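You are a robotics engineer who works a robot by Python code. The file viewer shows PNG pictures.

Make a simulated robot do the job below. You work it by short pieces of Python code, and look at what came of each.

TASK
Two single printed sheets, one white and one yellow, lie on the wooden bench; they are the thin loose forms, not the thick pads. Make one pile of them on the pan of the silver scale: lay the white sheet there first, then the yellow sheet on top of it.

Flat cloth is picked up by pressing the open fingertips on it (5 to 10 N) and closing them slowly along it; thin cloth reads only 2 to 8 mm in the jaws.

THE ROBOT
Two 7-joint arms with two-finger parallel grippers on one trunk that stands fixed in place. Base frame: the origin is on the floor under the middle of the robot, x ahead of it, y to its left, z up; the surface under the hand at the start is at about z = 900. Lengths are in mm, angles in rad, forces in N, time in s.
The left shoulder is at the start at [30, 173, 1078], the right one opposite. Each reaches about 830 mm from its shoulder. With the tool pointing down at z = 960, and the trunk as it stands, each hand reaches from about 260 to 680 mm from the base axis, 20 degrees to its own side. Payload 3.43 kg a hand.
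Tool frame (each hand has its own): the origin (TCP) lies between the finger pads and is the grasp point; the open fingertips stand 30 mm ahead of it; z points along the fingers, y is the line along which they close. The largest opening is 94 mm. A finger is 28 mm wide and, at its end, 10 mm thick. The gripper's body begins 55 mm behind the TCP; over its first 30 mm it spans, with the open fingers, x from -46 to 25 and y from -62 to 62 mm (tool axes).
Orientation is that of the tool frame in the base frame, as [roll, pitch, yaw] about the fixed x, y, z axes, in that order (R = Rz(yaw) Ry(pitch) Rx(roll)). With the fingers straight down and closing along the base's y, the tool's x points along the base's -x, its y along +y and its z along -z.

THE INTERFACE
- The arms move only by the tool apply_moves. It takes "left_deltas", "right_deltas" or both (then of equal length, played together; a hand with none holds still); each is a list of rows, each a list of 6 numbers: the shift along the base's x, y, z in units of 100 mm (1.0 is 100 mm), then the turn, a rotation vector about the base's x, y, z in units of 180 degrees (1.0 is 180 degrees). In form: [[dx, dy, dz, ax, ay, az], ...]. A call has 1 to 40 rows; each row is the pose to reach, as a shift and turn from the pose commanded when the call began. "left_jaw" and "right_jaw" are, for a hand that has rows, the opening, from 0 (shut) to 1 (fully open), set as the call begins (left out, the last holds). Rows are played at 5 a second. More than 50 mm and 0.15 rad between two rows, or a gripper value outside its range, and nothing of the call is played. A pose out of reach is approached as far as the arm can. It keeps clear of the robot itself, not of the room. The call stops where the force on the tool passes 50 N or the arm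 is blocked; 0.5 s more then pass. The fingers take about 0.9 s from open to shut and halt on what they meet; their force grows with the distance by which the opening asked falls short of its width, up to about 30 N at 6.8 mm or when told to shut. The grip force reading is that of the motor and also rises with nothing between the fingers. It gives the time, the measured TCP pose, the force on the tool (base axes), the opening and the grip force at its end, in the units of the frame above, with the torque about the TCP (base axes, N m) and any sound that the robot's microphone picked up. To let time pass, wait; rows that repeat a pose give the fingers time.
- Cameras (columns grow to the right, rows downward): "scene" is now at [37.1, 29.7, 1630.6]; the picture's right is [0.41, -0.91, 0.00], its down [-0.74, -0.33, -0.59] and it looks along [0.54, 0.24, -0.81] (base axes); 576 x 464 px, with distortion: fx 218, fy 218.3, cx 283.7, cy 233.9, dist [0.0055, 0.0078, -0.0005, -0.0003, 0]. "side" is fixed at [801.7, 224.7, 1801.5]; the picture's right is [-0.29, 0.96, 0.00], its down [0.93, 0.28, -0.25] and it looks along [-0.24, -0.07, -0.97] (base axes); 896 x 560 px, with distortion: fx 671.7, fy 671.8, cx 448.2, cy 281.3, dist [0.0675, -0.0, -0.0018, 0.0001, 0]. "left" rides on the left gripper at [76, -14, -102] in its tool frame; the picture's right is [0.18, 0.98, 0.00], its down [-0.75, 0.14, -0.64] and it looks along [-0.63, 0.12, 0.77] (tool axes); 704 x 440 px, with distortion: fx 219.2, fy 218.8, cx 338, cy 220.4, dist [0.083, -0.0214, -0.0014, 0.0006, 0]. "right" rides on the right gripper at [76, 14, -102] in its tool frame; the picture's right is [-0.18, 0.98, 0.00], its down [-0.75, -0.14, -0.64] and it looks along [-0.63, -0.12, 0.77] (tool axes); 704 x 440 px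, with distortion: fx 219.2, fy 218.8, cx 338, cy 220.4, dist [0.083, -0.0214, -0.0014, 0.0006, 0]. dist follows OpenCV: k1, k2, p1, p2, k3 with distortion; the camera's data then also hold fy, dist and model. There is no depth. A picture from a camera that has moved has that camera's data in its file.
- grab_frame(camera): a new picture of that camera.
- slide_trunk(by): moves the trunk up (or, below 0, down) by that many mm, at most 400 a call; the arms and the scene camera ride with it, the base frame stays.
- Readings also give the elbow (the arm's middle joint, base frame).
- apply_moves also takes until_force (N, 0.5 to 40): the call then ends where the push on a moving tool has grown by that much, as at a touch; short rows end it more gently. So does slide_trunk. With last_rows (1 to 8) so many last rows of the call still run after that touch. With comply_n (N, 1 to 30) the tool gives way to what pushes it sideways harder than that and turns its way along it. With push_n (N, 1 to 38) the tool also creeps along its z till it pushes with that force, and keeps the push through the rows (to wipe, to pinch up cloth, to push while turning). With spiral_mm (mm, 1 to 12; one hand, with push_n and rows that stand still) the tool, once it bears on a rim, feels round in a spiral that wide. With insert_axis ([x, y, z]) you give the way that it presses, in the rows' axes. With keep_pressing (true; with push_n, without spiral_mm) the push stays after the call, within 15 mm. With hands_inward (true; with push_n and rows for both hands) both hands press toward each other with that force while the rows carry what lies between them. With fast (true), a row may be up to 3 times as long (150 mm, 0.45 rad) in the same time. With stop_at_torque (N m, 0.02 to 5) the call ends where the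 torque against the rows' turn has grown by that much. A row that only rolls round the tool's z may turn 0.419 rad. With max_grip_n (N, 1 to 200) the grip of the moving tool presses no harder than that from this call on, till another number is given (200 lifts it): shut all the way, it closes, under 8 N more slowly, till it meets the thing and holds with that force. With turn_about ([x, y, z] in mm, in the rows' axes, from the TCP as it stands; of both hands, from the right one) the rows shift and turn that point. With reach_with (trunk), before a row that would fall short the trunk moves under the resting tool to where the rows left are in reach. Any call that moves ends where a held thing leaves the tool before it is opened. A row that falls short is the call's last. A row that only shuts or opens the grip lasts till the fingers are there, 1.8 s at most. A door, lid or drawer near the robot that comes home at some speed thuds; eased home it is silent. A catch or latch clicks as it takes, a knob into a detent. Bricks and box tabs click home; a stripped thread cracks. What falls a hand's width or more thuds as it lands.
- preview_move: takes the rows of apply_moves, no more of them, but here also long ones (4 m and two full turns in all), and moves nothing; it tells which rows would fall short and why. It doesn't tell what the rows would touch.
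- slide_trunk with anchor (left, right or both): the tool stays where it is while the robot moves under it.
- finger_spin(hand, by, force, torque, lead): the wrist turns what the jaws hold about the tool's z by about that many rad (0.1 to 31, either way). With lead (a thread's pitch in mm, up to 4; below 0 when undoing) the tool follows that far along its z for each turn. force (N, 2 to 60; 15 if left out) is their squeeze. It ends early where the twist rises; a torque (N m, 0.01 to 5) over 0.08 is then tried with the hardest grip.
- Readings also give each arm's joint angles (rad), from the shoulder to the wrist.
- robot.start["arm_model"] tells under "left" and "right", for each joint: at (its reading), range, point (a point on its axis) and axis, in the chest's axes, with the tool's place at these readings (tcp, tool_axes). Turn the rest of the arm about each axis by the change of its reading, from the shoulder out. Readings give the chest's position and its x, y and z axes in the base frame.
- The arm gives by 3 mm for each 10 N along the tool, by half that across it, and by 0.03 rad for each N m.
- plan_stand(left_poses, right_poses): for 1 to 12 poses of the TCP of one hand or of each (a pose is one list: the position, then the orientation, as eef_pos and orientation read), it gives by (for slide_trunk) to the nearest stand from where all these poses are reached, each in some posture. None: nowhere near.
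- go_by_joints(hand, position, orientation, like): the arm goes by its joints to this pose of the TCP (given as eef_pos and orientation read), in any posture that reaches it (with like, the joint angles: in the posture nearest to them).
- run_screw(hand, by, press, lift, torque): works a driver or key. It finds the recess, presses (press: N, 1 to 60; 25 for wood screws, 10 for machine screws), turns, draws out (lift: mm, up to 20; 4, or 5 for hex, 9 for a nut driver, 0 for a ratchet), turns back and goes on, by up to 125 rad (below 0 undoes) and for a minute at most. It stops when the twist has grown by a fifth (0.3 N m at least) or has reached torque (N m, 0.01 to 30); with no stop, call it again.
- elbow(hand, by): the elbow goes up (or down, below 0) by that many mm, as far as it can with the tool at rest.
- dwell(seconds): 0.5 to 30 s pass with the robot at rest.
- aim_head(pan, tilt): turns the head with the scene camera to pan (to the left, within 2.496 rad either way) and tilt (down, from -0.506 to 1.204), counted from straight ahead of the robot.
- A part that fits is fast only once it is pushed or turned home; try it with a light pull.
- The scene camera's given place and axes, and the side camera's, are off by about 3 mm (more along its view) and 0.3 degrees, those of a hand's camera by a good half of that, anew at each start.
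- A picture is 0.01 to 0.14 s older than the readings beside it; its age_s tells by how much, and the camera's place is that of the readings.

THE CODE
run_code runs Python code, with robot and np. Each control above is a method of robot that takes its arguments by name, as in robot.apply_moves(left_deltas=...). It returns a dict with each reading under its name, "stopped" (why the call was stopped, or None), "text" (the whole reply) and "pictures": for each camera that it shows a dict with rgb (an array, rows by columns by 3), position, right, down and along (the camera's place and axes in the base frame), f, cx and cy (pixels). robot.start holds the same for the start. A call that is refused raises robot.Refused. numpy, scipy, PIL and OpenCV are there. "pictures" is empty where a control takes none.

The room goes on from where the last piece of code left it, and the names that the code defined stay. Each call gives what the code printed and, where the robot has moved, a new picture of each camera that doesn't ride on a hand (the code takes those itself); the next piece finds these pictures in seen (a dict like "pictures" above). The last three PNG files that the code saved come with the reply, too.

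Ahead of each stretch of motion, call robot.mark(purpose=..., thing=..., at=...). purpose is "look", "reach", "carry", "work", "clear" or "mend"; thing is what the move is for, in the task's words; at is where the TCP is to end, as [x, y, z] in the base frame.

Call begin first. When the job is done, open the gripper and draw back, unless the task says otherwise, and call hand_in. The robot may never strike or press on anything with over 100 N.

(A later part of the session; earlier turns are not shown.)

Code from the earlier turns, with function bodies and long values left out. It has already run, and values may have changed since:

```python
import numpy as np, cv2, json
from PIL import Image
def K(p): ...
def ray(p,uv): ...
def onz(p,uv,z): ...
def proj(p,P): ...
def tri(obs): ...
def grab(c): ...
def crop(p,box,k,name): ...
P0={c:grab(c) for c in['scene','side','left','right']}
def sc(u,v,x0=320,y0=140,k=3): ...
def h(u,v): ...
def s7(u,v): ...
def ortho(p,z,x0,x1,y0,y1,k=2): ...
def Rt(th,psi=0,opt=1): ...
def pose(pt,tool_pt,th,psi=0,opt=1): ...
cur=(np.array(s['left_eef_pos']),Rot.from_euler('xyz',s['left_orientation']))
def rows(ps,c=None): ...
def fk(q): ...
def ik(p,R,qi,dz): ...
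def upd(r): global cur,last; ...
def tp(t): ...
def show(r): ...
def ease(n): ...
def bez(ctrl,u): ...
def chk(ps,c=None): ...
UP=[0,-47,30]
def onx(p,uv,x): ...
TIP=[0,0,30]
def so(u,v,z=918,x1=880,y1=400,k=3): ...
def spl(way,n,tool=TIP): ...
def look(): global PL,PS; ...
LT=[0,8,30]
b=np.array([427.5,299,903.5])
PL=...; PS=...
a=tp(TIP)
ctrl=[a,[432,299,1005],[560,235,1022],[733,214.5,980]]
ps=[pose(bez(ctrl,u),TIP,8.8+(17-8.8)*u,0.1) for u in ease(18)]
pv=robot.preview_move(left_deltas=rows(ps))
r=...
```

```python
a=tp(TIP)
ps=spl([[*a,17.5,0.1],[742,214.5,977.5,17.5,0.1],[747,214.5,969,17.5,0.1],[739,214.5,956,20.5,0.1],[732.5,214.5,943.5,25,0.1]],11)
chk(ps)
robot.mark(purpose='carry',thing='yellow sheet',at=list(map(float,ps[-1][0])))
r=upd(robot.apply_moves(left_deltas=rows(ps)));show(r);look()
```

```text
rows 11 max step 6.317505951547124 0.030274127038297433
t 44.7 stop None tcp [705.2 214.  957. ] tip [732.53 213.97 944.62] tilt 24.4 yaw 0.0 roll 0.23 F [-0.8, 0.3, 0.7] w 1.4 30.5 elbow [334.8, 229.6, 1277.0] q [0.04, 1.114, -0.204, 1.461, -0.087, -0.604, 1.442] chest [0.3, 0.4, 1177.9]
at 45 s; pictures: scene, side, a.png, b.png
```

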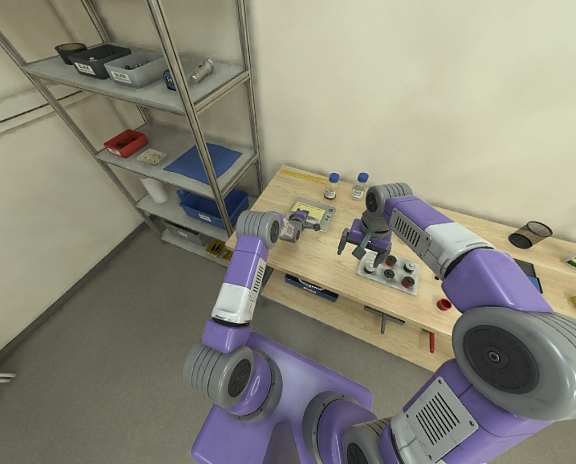

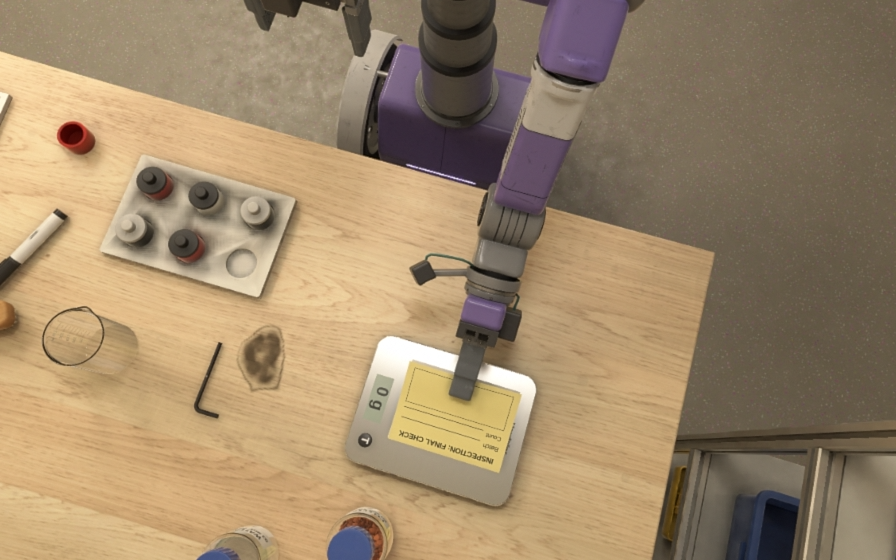

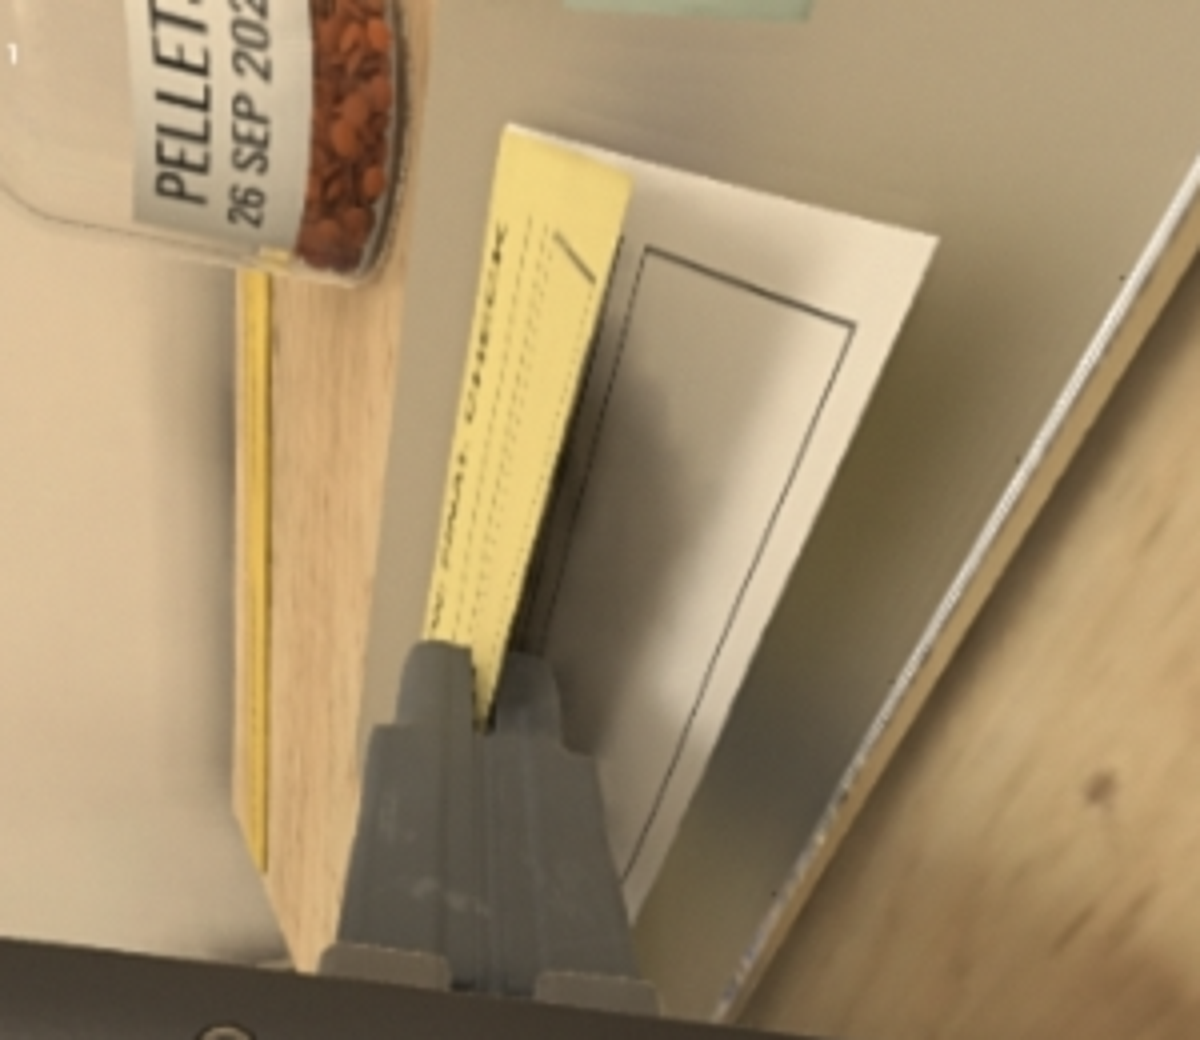

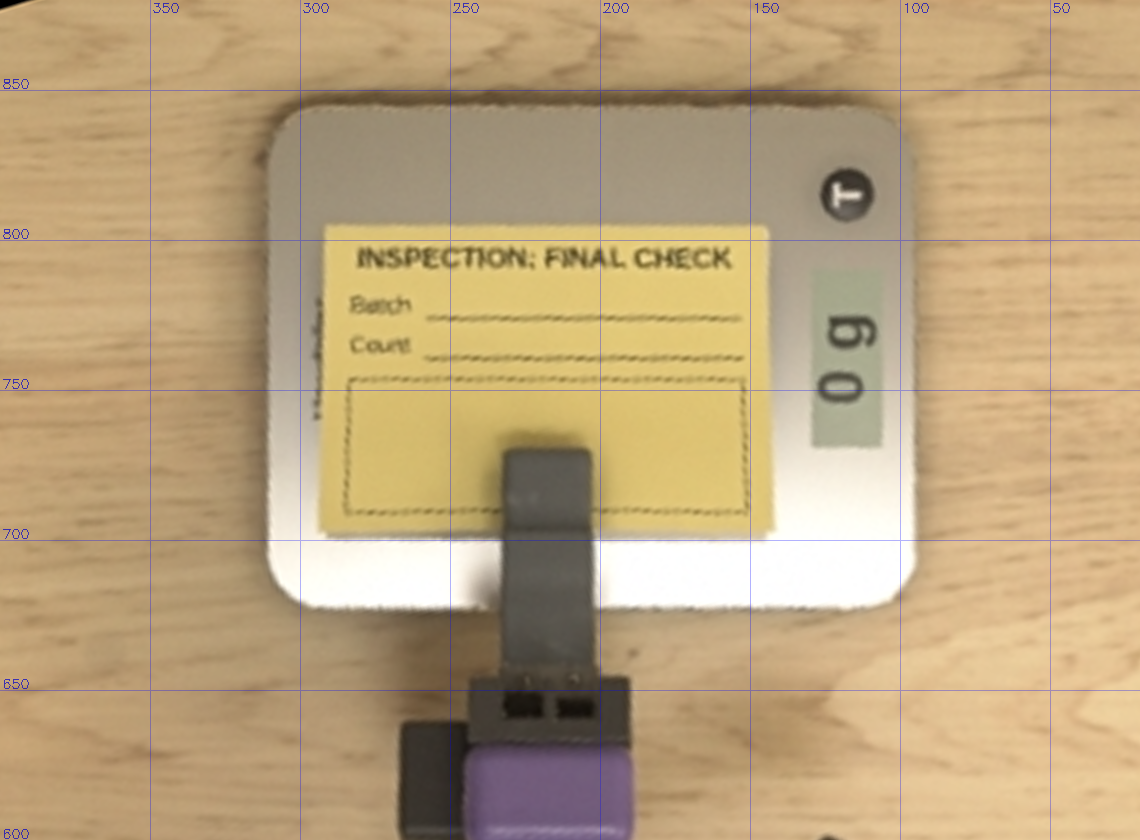

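```python
a=tp(LT);print(a)
ps=[cur]+spl([[*a,24.4,0],[727.5,a[1],935.5,36,0],[722,a[1],934.5,47,0],[708,a[1],934,54,0],[691,a[1],934.5,56,0]],11,LT)
chk(ps);print([(p+R.apply([0,18,30]))[[0,2]].round() for p,R in ps])
pv=robot.preview_move(left_deltas=rows(ps));print(pv['text'])
if 'every row' in pv['text']:
    robot.mark(purpose='clear',thing='yellow sheet',at=list(map(float,ps[-1][0])))
    r=upd(robot.apply_moves(left_deltas=rows(ps),left_jaw=0.17));show(r);look()
```

```text
[729.23 213.94 937.34]
rows 12 max step 6.413036229713078 0.11534049899545684
[array([725., 928.]), array([725., 928.]), array([724., 928.]), array([722., 927.]), array([719., 927.]), array([715., 928.]), array([707., 928.]), array([699., 928.]), array([693., 928.]), array([687., 929.]), array([684., 929.]), array([683., 929.])]
every row is in reach
t 47.9 stop None tcp [679.1 215.4 963.6] tip [695.86 215.43 938.72] tilt 56.0 yaw -0.1 roll -0.11 F [0.1, 0.6, -0.3] w 16.0 0.1 elbow [329.6, 202.1, 1311.1] q [-0.101, 1.042, -0.36, 1.283, 0.051, 0.229, 1.429] chest [0.2, 0.4, 1177.9]
at 48 s; pictures: scene, side, a.png, b.png
```

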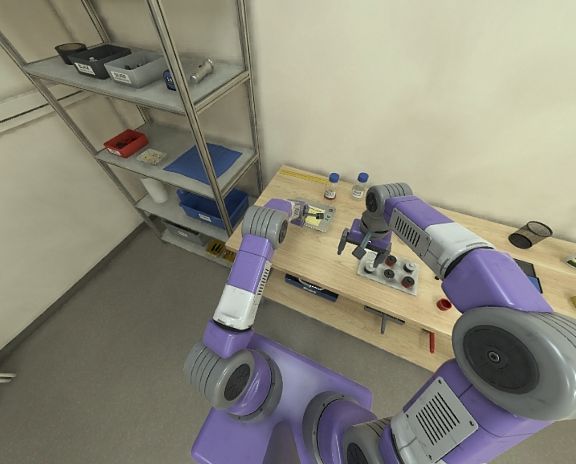

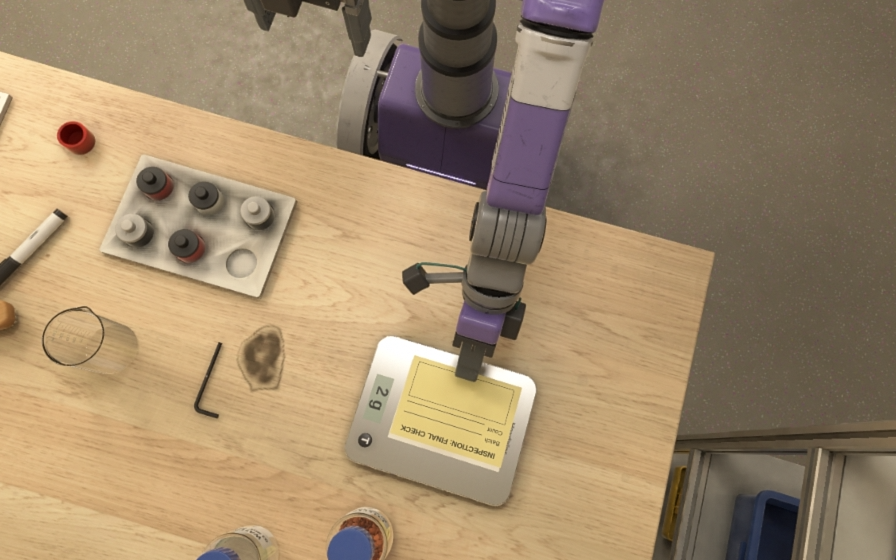

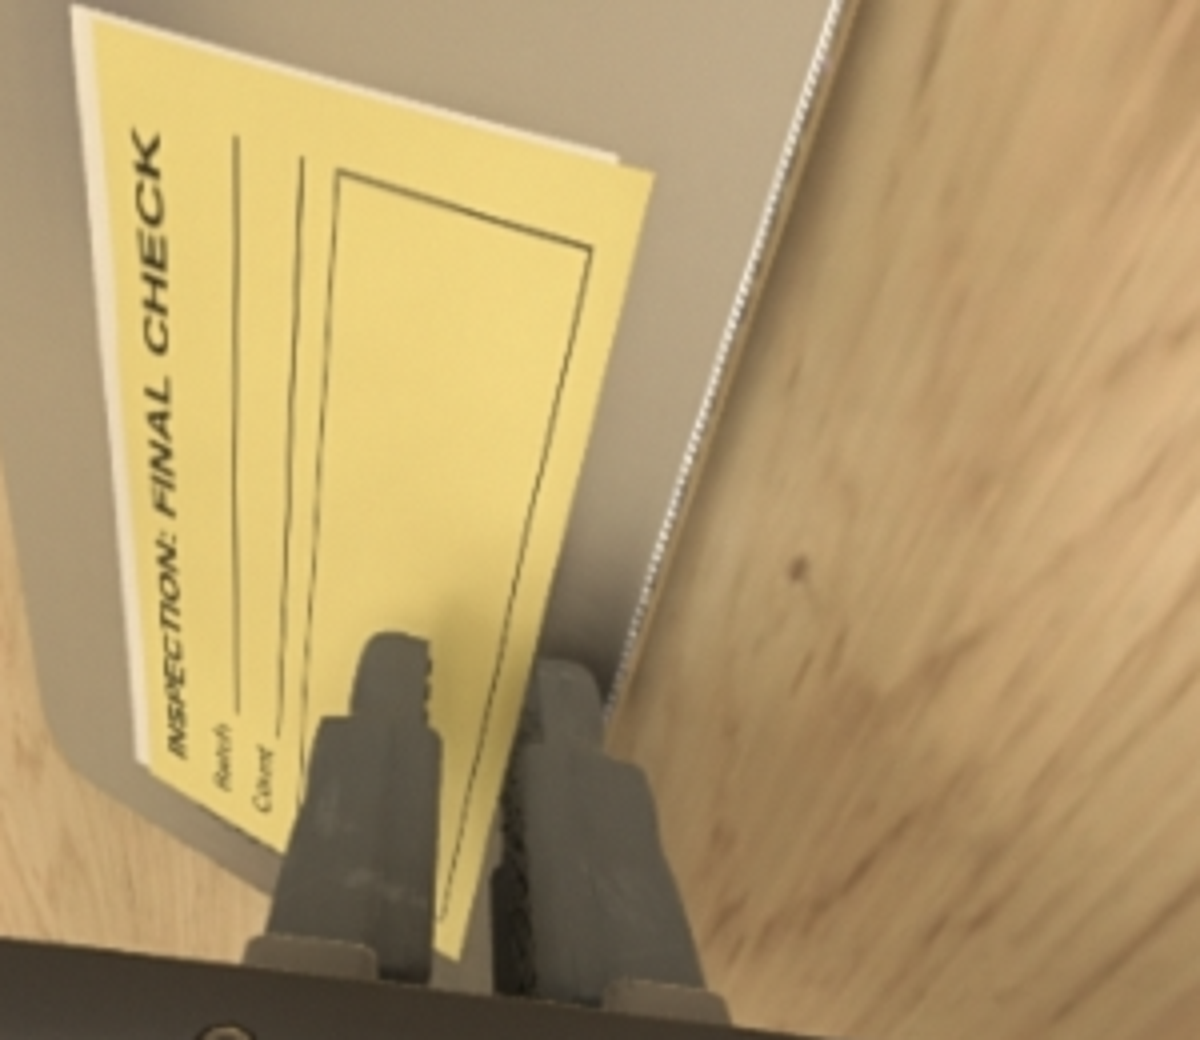

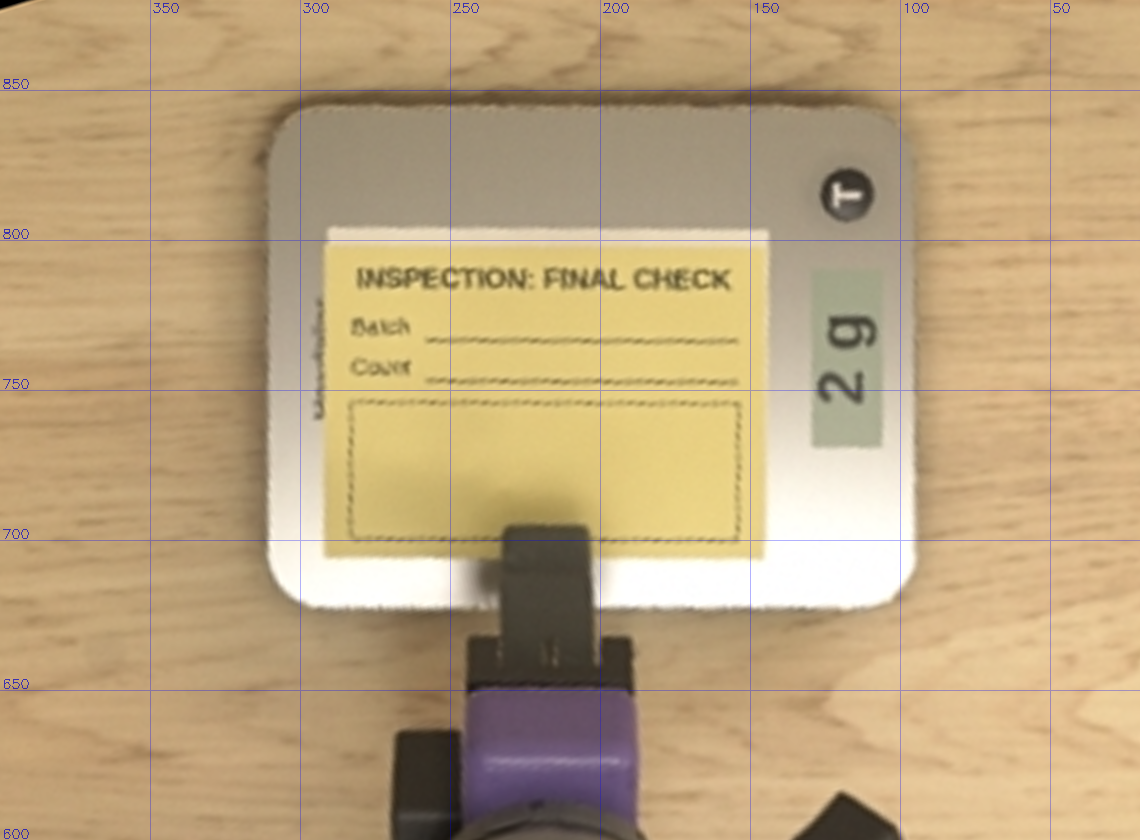

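```python
a=tp(TIP);ctrl=[a,a+[-45,5,55],[520,260,1060]]
ps=[pose(bez(ctrl,u),TIP,56+10*u,0) for u in ease(12)[1:]]
chk(ps)
pv=robot.preview_move(left_deltas=rows(ps));print(pv['text'])
if 'every row' in pv['text']:
    robot.mark(purpose='clear',thing='yellow sheet',at=list(map(float,ps[-1][0])))
    r=upd(robot.apply_moves(left_deltas=rows(ps),left_jaw=1));show(r);look()
    crop(PL,(0,0,704,440),2,'a.png')
    Image.fromarray(cv2.absdiff(PS['rgb'],P0['side']['rgb'])).save('c.png')
```

```text
rows 11 max step 29.83759968546018 0.022586222519533652
every row is in reach
t 50.5 stop None tcp [ 509.5  259.2 1086.7] tip [ 521.61  259.31 1059.25] tilt 66.2 yaw -0.1 roll -0.29 F [0.7, 0.3, -0.5] w 93.7 0.0 elbow [190.1, 240.5, 1455.2] q [-0.319, 0.426, -0.543, 1.908, -0.126, 0.394, 1.466] chest [0.4, 0.4, 1177.5]
at 50 s; pictures: scene, side, b.png, a.png, c.png
```

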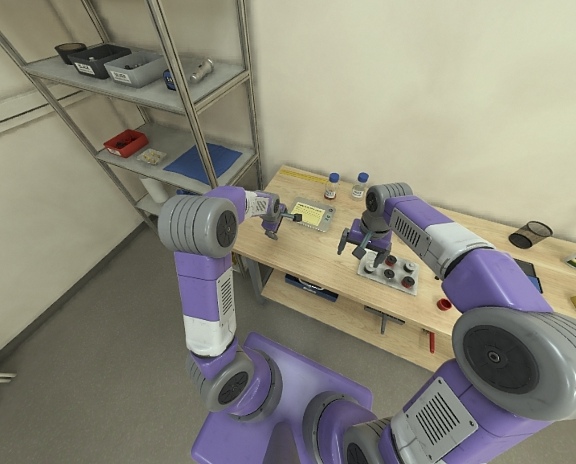

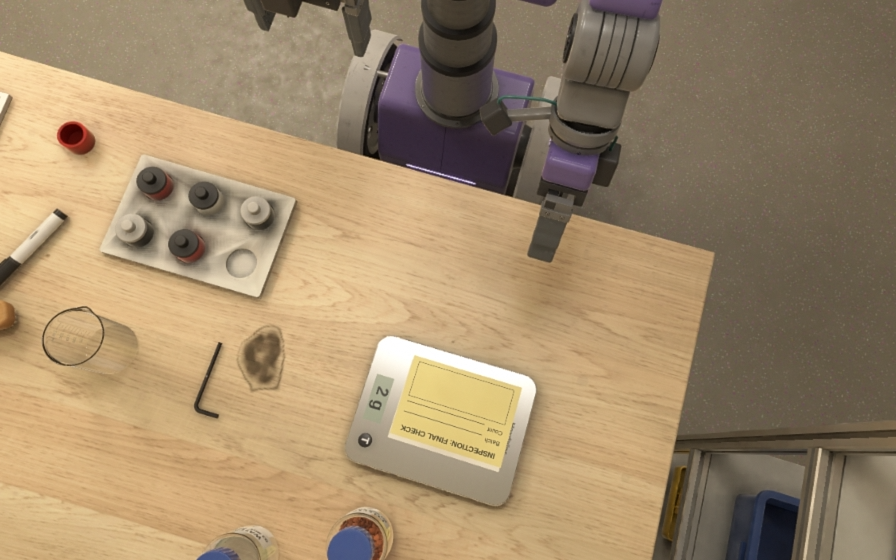

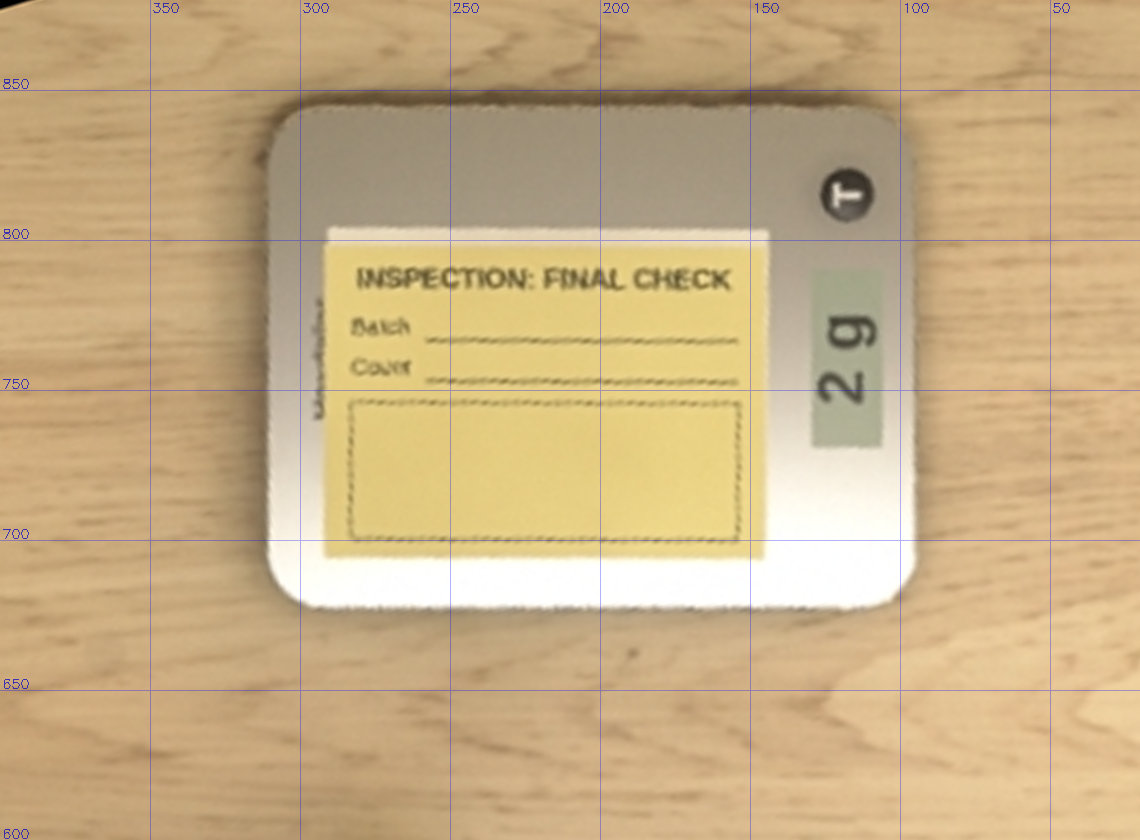

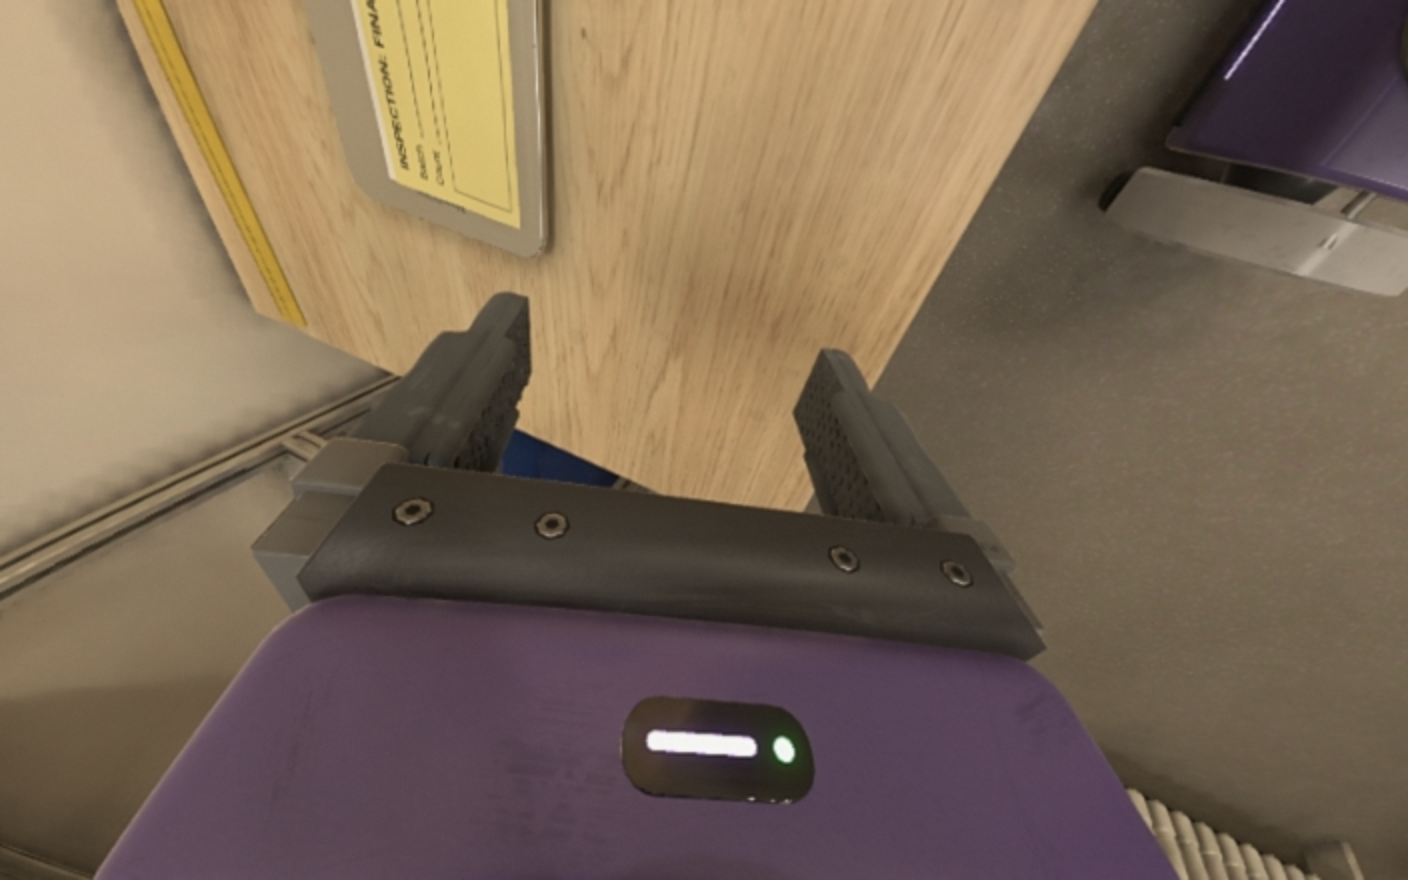

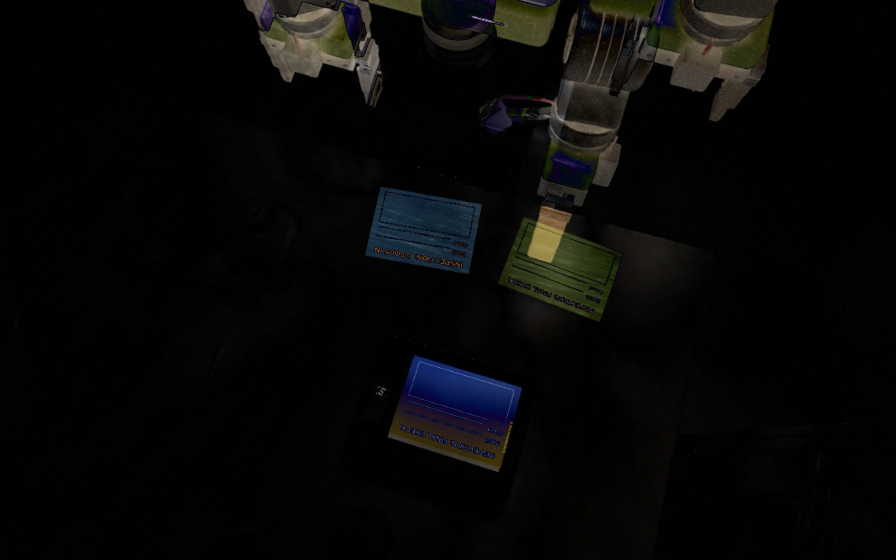

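Request:
hand_in()

```text
Handed in.
```

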